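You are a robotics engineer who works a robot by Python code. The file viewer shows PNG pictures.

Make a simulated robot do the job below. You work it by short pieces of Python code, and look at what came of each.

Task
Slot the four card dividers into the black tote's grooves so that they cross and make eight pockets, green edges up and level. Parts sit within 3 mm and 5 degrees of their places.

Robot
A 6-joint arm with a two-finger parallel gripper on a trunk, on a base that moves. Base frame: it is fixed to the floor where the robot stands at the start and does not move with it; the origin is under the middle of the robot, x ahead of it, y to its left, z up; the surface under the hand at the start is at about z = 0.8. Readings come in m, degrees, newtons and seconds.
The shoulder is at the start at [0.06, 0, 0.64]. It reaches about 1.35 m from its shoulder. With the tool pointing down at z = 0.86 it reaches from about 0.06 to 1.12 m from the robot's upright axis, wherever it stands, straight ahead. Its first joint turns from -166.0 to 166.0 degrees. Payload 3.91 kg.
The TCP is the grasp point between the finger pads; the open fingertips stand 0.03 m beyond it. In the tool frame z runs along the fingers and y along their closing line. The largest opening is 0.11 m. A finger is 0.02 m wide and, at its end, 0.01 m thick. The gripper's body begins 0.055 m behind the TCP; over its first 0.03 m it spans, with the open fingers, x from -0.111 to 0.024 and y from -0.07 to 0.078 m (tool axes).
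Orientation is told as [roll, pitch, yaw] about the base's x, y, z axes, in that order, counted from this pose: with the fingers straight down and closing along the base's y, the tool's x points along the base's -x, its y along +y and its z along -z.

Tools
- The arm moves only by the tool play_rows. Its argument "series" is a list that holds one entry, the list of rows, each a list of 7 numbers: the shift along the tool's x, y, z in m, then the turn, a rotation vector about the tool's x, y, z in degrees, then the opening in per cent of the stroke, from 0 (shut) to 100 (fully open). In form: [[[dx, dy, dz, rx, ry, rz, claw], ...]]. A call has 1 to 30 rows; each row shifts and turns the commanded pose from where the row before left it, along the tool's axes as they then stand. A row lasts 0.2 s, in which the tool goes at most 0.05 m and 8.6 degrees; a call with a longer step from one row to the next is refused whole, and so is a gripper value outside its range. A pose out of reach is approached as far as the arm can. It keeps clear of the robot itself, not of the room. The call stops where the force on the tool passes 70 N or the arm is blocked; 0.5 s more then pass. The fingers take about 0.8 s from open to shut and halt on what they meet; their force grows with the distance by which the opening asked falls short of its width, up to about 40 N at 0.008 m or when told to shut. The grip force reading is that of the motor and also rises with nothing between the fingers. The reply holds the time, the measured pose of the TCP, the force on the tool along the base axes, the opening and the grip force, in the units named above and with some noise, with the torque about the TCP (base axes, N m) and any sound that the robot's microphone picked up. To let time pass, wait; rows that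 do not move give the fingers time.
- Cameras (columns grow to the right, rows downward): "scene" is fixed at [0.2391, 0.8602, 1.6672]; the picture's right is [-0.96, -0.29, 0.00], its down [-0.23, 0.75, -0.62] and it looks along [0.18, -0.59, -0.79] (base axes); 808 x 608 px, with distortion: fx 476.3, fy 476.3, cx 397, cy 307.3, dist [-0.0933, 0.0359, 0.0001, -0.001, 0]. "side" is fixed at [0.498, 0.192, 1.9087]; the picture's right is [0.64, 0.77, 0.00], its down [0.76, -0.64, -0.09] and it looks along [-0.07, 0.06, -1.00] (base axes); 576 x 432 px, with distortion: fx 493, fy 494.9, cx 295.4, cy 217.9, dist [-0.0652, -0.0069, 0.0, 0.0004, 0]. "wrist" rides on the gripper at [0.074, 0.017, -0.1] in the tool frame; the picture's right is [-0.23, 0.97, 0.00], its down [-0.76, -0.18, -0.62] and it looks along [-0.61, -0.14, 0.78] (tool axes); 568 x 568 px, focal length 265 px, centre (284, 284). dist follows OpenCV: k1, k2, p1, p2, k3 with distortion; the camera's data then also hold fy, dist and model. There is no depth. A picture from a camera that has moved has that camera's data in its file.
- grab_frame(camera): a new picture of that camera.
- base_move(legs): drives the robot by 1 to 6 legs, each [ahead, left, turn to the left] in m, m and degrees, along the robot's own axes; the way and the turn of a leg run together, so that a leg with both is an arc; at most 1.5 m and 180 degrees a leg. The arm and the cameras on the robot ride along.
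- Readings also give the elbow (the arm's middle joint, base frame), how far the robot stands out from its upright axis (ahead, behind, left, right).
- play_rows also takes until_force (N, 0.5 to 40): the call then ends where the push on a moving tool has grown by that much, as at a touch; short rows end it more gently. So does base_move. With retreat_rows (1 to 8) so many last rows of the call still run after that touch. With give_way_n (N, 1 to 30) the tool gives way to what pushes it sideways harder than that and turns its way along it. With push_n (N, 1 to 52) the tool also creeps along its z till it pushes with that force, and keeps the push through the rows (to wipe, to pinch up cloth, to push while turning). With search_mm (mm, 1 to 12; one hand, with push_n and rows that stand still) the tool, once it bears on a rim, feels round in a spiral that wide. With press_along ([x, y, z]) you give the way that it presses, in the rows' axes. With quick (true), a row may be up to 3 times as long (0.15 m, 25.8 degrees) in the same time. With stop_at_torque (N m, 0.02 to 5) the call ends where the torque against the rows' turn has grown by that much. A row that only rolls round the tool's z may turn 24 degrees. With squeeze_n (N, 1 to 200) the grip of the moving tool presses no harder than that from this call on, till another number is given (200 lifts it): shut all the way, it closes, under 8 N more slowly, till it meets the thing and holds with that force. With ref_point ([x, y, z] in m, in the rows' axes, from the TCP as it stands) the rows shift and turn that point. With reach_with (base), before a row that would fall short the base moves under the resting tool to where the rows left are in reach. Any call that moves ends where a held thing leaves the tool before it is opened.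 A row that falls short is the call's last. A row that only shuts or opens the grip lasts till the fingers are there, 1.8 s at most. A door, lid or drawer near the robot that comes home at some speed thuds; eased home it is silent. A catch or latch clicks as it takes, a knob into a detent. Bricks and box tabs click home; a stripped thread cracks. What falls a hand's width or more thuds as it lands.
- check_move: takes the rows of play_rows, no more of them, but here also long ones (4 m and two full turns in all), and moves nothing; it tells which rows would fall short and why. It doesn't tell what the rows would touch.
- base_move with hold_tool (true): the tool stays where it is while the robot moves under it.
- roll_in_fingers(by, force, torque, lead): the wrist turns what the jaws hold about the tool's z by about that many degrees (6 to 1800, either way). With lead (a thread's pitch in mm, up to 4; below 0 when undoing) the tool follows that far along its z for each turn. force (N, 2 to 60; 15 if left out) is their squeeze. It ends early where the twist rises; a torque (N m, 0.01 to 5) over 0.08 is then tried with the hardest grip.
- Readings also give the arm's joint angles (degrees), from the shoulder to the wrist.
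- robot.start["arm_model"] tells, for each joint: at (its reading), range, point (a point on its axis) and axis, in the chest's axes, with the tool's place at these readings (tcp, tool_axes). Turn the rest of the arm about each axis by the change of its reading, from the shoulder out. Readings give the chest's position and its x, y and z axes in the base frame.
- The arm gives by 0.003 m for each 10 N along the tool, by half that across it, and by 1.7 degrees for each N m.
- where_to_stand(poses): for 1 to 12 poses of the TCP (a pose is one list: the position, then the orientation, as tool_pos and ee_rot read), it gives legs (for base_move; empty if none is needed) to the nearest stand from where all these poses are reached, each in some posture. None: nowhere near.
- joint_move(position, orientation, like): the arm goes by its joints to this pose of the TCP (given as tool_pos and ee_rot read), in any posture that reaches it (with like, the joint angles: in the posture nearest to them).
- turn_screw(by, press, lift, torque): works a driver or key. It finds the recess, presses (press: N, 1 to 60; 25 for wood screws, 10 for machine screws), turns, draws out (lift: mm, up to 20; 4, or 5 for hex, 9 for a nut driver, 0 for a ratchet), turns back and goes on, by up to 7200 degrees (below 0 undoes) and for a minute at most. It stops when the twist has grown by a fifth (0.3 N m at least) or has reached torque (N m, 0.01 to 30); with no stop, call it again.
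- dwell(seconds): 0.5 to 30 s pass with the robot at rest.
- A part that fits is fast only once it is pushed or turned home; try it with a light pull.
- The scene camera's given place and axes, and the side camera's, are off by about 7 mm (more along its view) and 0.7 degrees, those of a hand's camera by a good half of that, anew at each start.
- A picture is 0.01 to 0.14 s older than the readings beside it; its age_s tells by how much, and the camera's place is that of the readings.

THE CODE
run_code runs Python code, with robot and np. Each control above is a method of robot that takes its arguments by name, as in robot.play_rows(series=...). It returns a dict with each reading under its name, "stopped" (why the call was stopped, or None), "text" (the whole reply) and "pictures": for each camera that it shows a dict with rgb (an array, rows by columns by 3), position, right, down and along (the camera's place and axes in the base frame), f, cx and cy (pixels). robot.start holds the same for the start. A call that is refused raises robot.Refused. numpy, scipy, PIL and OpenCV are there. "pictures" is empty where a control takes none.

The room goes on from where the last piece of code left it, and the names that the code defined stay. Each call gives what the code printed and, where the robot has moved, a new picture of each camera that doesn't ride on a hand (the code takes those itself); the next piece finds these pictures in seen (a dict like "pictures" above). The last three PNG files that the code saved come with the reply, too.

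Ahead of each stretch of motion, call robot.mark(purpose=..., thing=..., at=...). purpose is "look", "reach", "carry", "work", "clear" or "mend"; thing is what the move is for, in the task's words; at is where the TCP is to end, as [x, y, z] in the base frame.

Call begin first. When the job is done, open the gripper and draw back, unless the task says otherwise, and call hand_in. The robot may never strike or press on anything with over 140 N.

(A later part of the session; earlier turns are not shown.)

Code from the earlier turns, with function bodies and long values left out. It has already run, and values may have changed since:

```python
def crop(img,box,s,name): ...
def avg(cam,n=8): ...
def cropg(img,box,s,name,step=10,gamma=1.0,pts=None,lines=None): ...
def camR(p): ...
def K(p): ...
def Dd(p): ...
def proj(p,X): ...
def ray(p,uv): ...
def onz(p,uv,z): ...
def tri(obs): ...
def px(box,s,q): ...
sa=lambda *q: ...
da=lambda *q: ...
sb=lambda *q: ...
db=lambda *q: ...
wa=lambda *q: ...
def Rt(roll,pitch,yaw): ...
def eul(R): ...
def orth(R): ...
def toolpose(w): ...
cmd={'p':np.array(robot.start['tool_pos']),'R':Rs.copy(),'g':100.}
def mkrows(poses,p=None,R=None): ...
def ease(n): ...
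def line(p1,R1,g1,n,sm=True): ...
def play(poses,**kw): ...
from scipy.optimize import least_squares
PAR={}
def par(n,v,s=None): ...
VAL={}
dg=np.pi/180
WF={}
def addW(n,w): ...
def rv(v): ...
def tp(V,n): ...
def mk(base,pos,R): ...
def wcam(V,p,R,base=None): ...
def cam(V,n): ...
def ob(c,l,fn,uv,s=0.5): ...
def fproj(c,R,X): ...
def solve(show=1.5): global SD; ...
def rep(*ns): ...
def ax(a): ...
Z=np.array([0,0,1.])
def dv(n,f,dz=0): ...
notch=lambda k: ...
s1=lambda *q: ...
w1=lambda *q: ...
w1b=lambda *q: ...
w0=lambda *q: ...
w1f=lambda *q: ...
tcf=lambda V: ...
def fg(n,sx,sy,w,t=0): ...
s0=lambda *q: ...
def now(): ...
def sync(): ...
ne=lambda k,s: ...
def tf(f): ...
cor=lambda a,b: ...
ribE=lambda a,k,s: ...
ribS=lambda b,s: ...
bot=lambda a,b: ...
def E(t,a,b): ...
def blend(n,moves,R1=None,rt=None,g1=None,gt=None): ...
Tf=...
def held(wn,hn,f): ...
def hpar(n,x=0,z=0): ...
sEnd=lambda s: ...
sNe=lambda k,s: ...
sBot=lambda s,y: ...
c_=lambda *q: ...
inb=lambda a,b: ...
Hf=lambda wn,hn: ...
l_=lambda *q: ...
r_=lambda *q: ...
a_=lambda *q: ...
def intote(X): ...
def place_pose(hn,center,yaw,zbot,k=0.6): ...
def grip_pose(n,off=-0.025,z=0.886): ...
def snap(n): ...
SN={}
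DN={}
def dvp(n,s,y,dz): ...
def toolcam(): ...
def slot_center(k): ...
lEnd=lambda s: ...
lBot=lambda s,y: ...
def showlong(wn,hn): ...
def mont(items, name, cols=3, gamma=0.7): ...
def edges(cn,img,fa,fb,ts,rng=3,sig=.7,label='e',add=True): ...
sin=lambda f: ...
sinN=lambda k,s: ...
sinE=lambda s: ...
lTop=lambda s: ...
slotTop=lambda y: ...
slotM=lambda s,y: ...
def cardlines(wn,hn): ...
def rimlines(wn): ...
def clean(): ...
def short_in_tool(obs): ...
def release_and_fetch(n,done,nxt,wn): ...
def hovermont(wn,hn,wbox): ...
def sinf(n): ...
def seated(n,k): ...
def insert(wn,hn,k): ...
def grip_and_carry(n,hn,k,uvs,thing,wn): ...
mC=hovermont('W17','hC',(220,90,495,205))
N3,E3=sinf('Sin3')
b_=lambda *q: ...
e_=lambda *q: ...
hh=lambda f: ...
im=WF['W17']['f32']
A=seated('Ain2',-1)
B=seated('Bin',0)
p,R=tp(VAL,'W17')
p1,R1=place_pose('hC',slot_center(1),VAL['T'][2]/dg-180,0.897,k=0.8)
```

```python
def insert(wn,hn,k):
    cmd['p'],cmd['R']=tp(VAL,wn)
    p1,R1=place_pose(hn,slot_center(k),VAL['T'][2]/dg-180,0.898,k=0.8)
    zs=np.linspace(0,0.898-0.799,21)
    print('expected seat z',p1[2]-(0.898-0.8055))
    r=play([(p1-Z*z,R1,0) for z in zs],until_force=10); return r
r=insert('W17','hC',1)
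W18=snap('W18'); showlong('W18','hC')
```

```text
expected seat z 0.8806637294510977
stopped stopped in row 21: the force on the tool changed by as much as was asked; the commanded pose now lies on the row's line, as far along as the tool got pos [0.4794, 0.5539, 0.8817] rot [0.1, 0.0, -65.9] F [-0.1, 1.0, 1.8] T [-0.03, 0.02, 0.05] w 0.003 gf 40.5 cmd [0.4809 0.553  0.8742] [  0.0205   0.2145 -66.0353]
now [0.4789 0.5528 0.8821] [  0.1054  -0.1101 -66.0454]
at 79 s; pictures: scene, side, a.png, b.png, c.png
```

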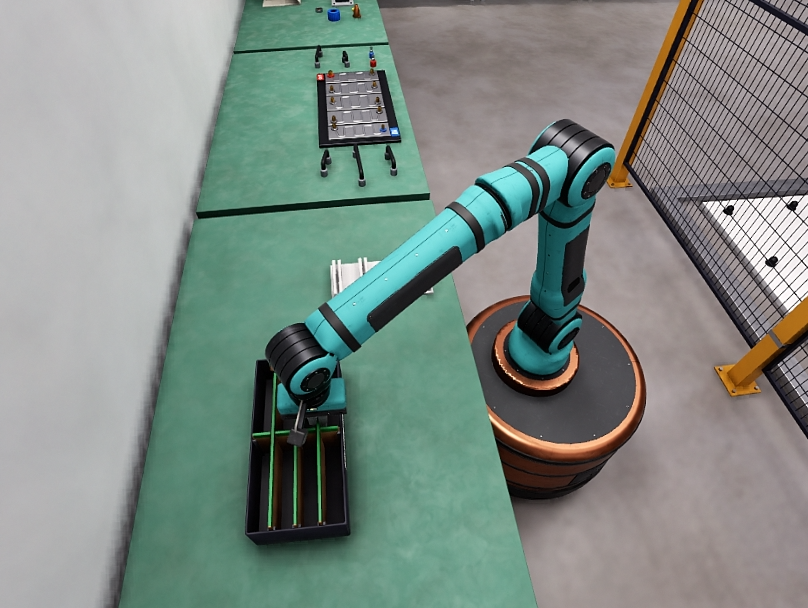

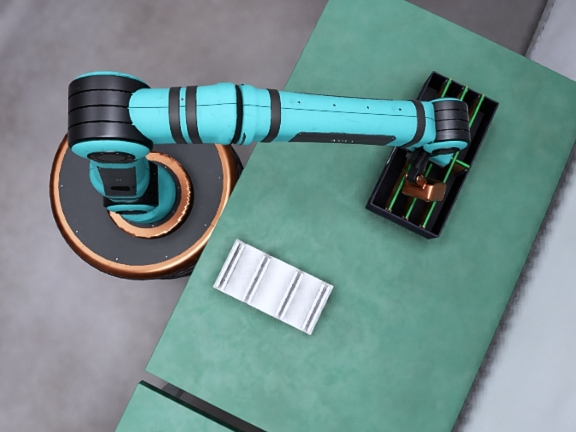

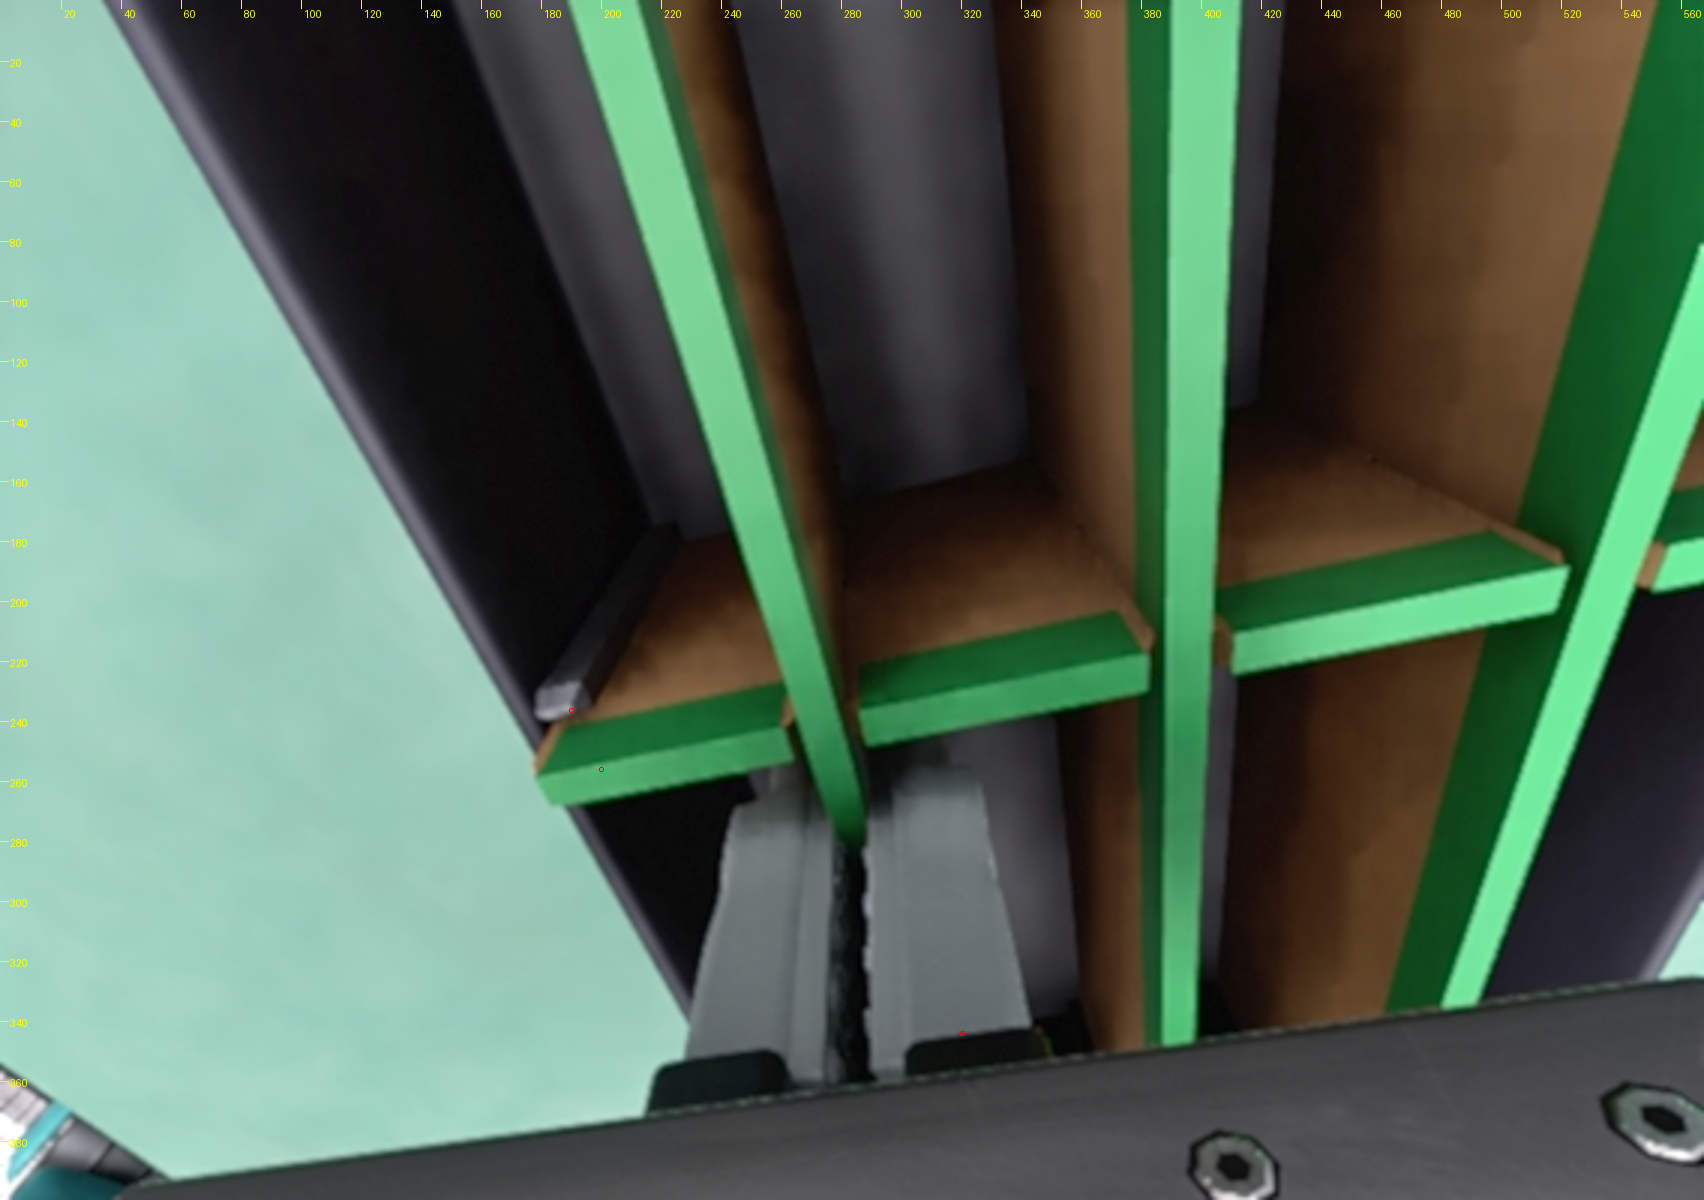

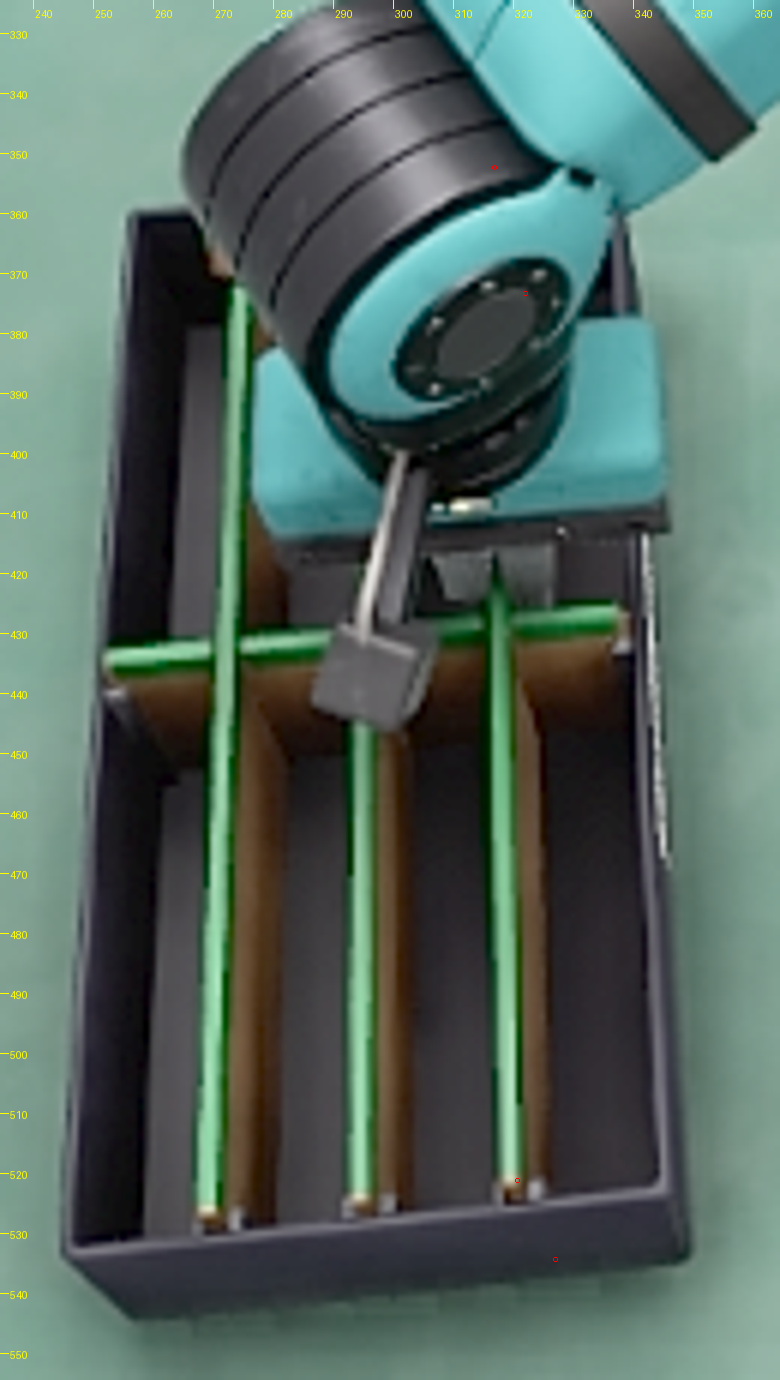

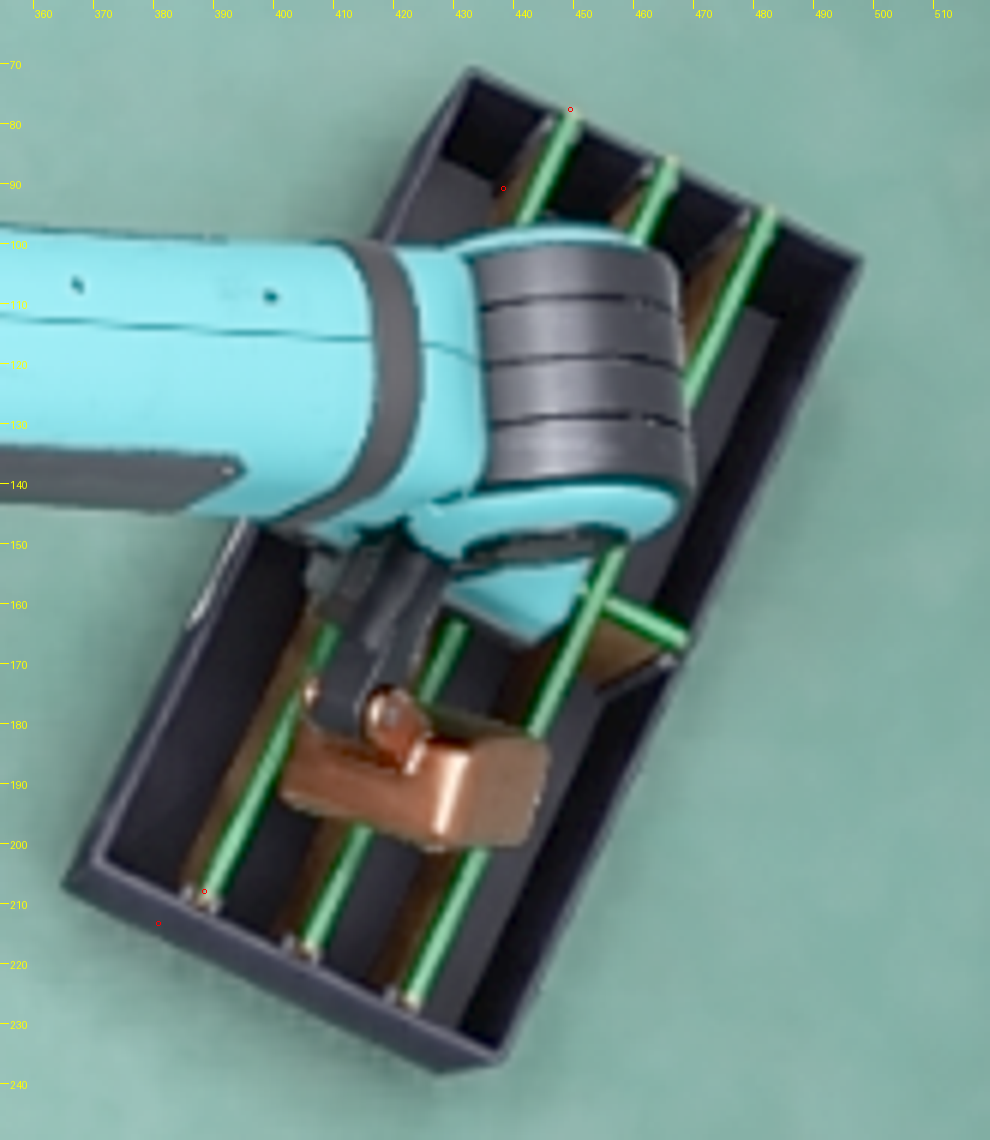

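```python
def short_in_tool(obs):
    tc=toolcam()
    def res(x):
        return np.concatenate([proj(tc,np.array([x[0]+x[3]*s,x[1]-s,x[2]+x[4]*s]))[0]-uv for s,uv in obs]+[[x[4]/.003,x[3]/.01]])
    o=least_squares(res,[.025,.04,-.008,0,0],x_scale=.01); print('short divider in tool frame',o.x,'max res',abs(o.fun).max()); return o.x
pt,gp,Ls=VAL['pitch'][0],VAL['gap'][0],VAL['Ls'][0]
x=short_in_tool([(Ls/2,w1f(542,792)),(pt+gp/2,w1f(789,744)),(pt-gp/2,w1f(863,729)),(gp/2,w1f(1149,670)),(-gp/2,w1f(1232,654)),(-pt+gp/2,w1f(1562,588)),(-pt-gp/2,w1f(1659,569))])
print('height over short',x[2]-VAL['hC'][2])
if abs(x[2]-VAL['hC'][2])<0.002:
    uT,vT=ax(VAL['T'][2]); back=-uT*0.20+vT*0.06
    robot.mark(purpose='clear',thing='third long card divider',at=list(cmd['p']+Z*0.18+back))
    play([(cmd['p'],cmd['R'],16)]); sync()
    play(blend(18,[([0,0,0.18],0,12),(back,5,18)],g1=100,gt=(7,15)))
    W19=snap('W19')
    cropg(SN['W19']['rgb'],(235,340,365,555),6,'b.png',gamma=0.6,pts=proj(cam(VAL,'scene'),[f(VAL) for f in Tf[:4]]))
    cropg(DN['W19']['rgb'],(355,60,510,250),6,'c.png',gamma=0.6,pts=proj(cam(VAL,'side'),[f(VAL) for f in Tf[:4]]))
```

```text
short divider in tool frame [ 0.0229  0.0402 -0.0083  0.0038 -0.0004] max res 0.3861425744380824
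height over short 0.0011083586443313559
stopped None pos [0.4796, 0.5529, 0.8807] rot [0.1, 0.4, -66.0] F [-0.2, -0.4, -0.2] T [0.01, -0.03, -0.03] w 0.0179 gf 0.0 cmd [0.4789 0.5528 0.8821] [  0.1054  -0.1101 -66.0454]
now [0.4797 0.5524 0.8802] [  0.0965   0.3773 -66.0191]
max step 0.026501836733285378 0.0
stopped None pos [0.5062, 0.3469, 1.0611] rot [-0.3, 0.4, -66.1] F [0.1, -0.4, 0.3] T [0.03, -0.01, -0.01] w 0.1102 gf 0.1 cmd [0.5064 0.3453 1.0602] [  0.0965   0.3773 -66.0191]
now [0.5063 0.3457 1.0623] [ -0.1474   0.2535 -66.056 ]
at 84 s; pictures: scene, side, b.png, c.png
```

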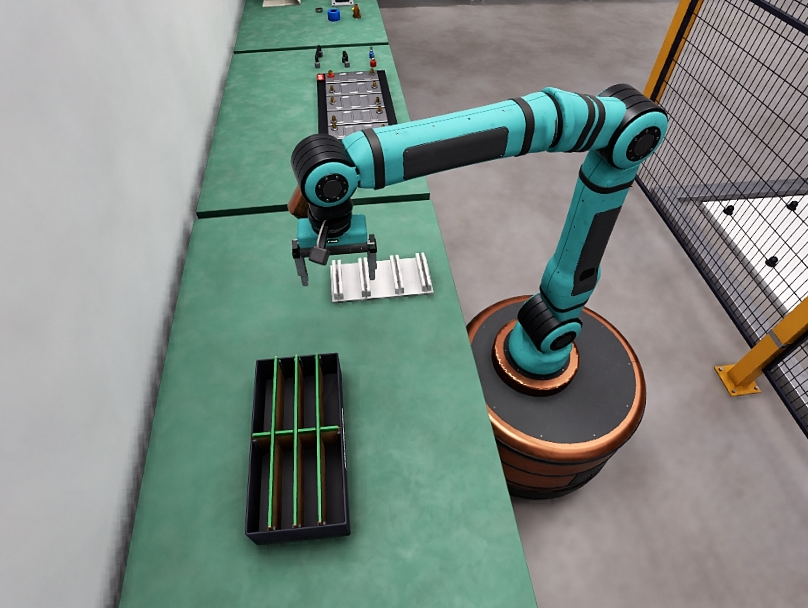

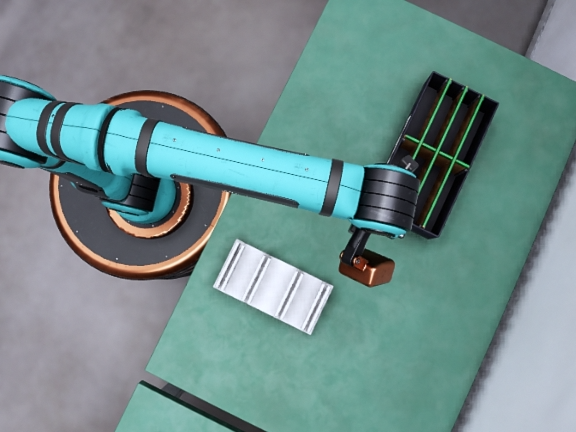

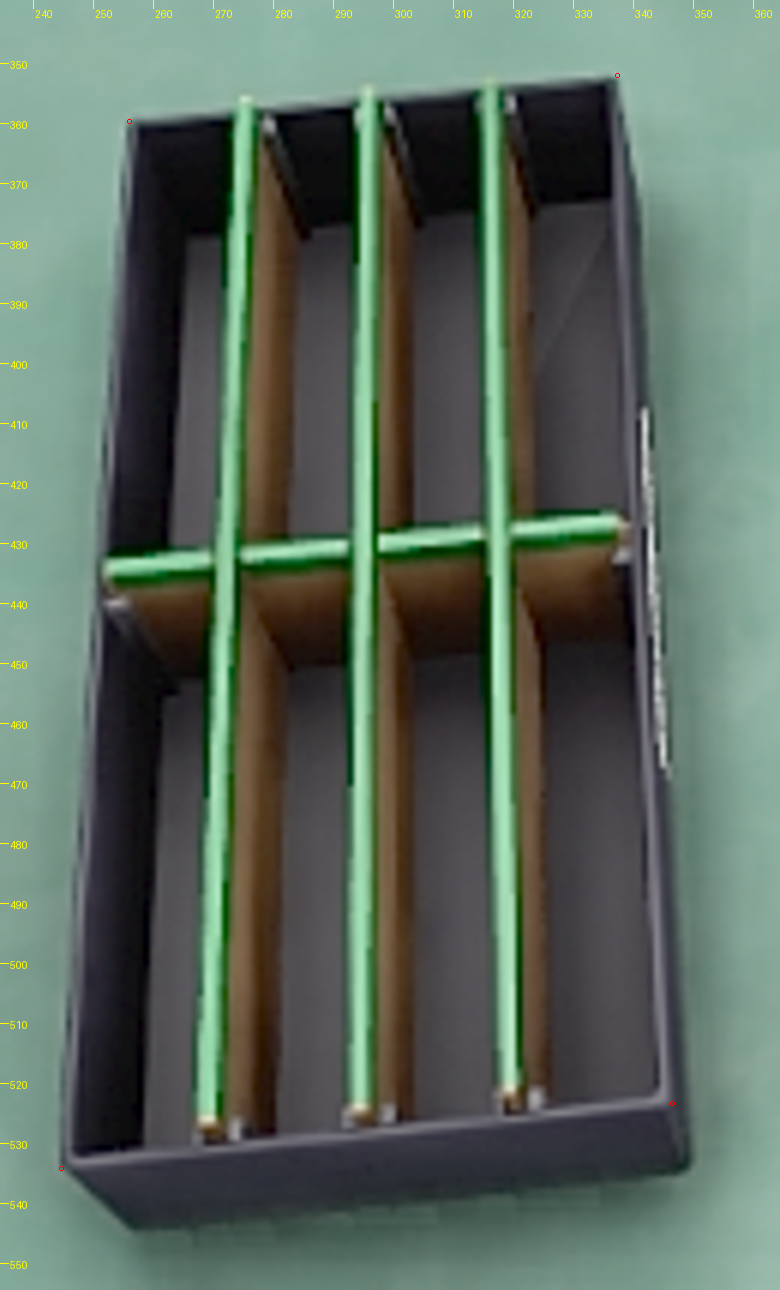

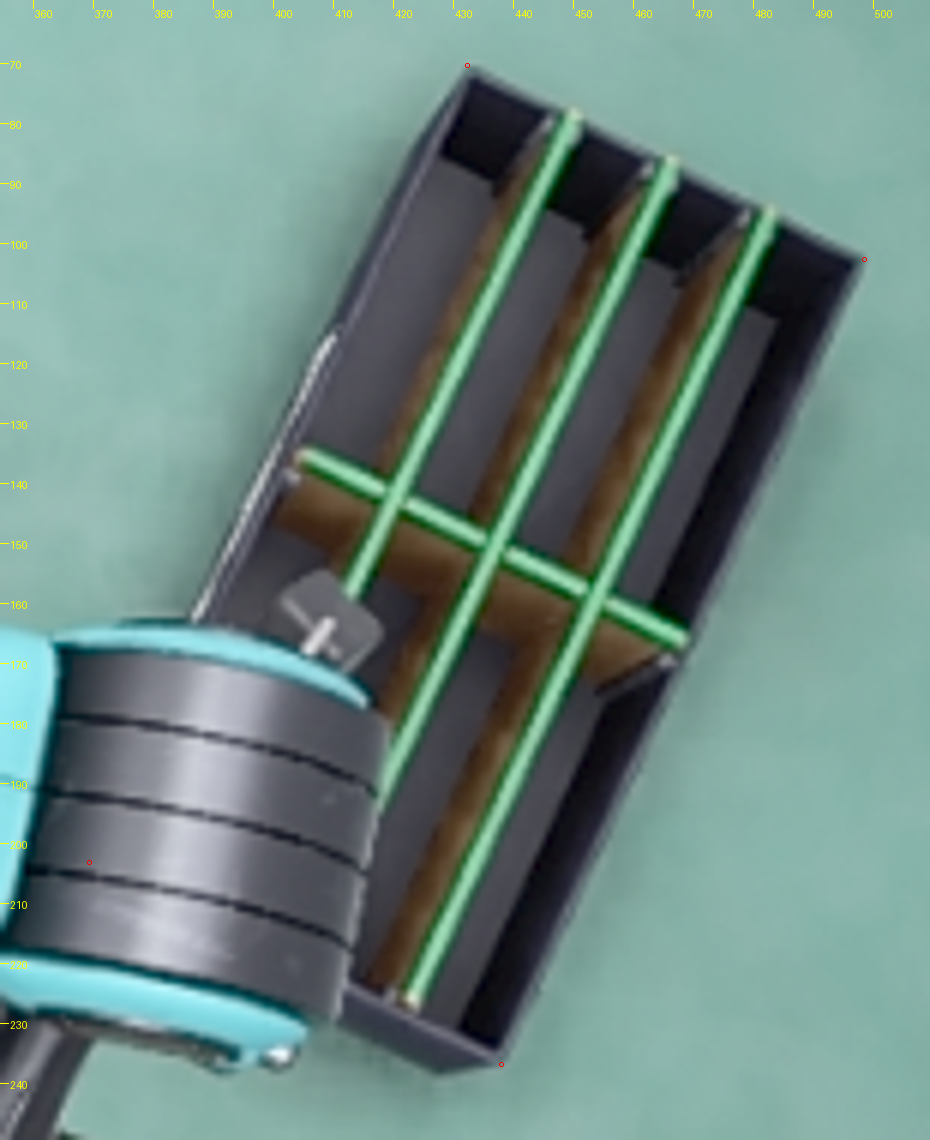

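```python
cs,cd,cw=cam(VAL,'scene'),cam(VAL,'side'),cam(VAL,'W19')
for n,a,b in [('A+',(207,1121),(770,209)),('B+',(360,1109),(670,159)),('C+',(511,1092),(574,112)),('A-',(245,98),(411,1002)),('S+',(617,522),(301,454)),('S-',(106,567),(688,639))]:
    print(n,intote(tri([(cs,sb(*a)),(cd,db(*b))])[0]))
ends=[tf(lambda V,k=k:(-V['Ll'][0]/2,k*V['pitch'][0],.012))(VAL) for k in(-1,0,1)]
print(proj(cs,ends)-np.array([sb(245,98),sb(368,89),sb(490,80)]))
cropg(W19['rgb'],(100,0,520,140),4,'a.png',gamma=.7,step=20,pts=proj(cw,ends))
```

```text
A+ [159.9488 -39.6378  12.922 ]
B+ [160.741    0.6791  12.0892]
C+ [160.6109  40.0861  12.4231]
A- [-161.515   -40.226    12.7284]
S+ [-0.0693 75.8596 10.1629]
S- [ -0.0144 -75.438   14.2004]
[[ 0.1598  0.9549]
 [-0.0208  0.5601]
 [-0.0669  0.1562]]
at 84 s; pictures: a.png
```

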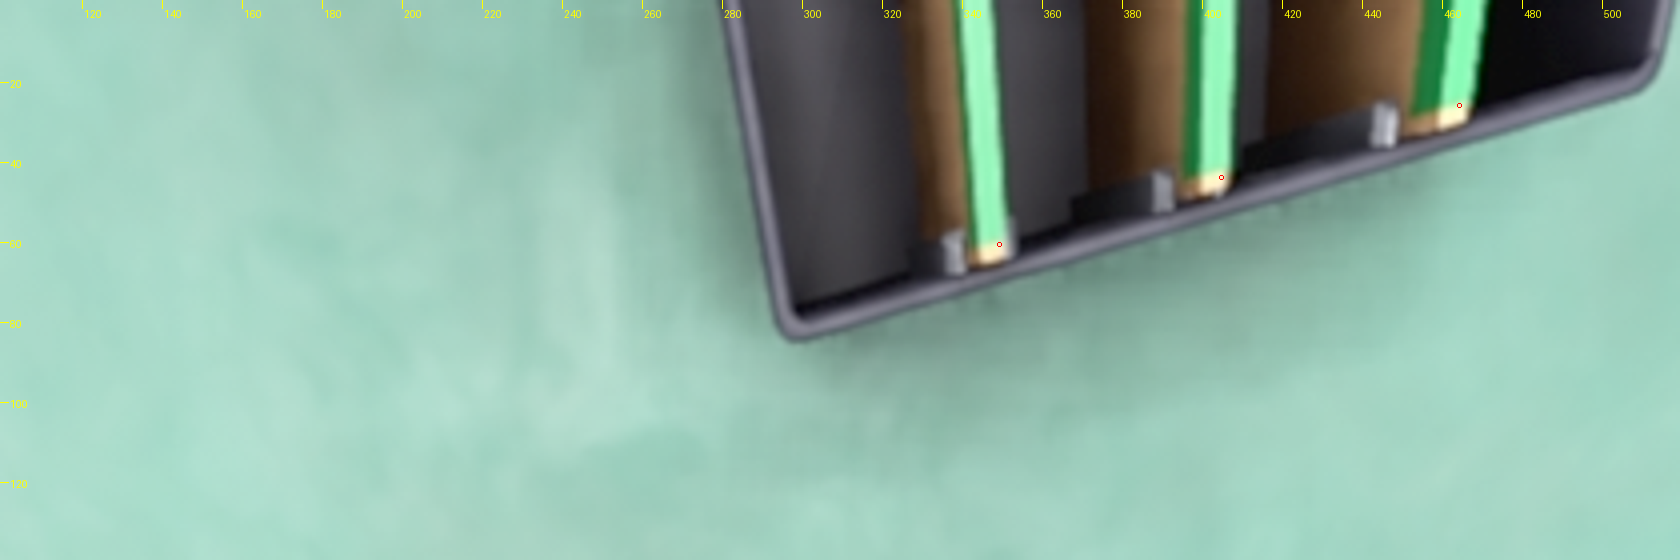

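Request:
hand_in()

```text
Handed in.
```

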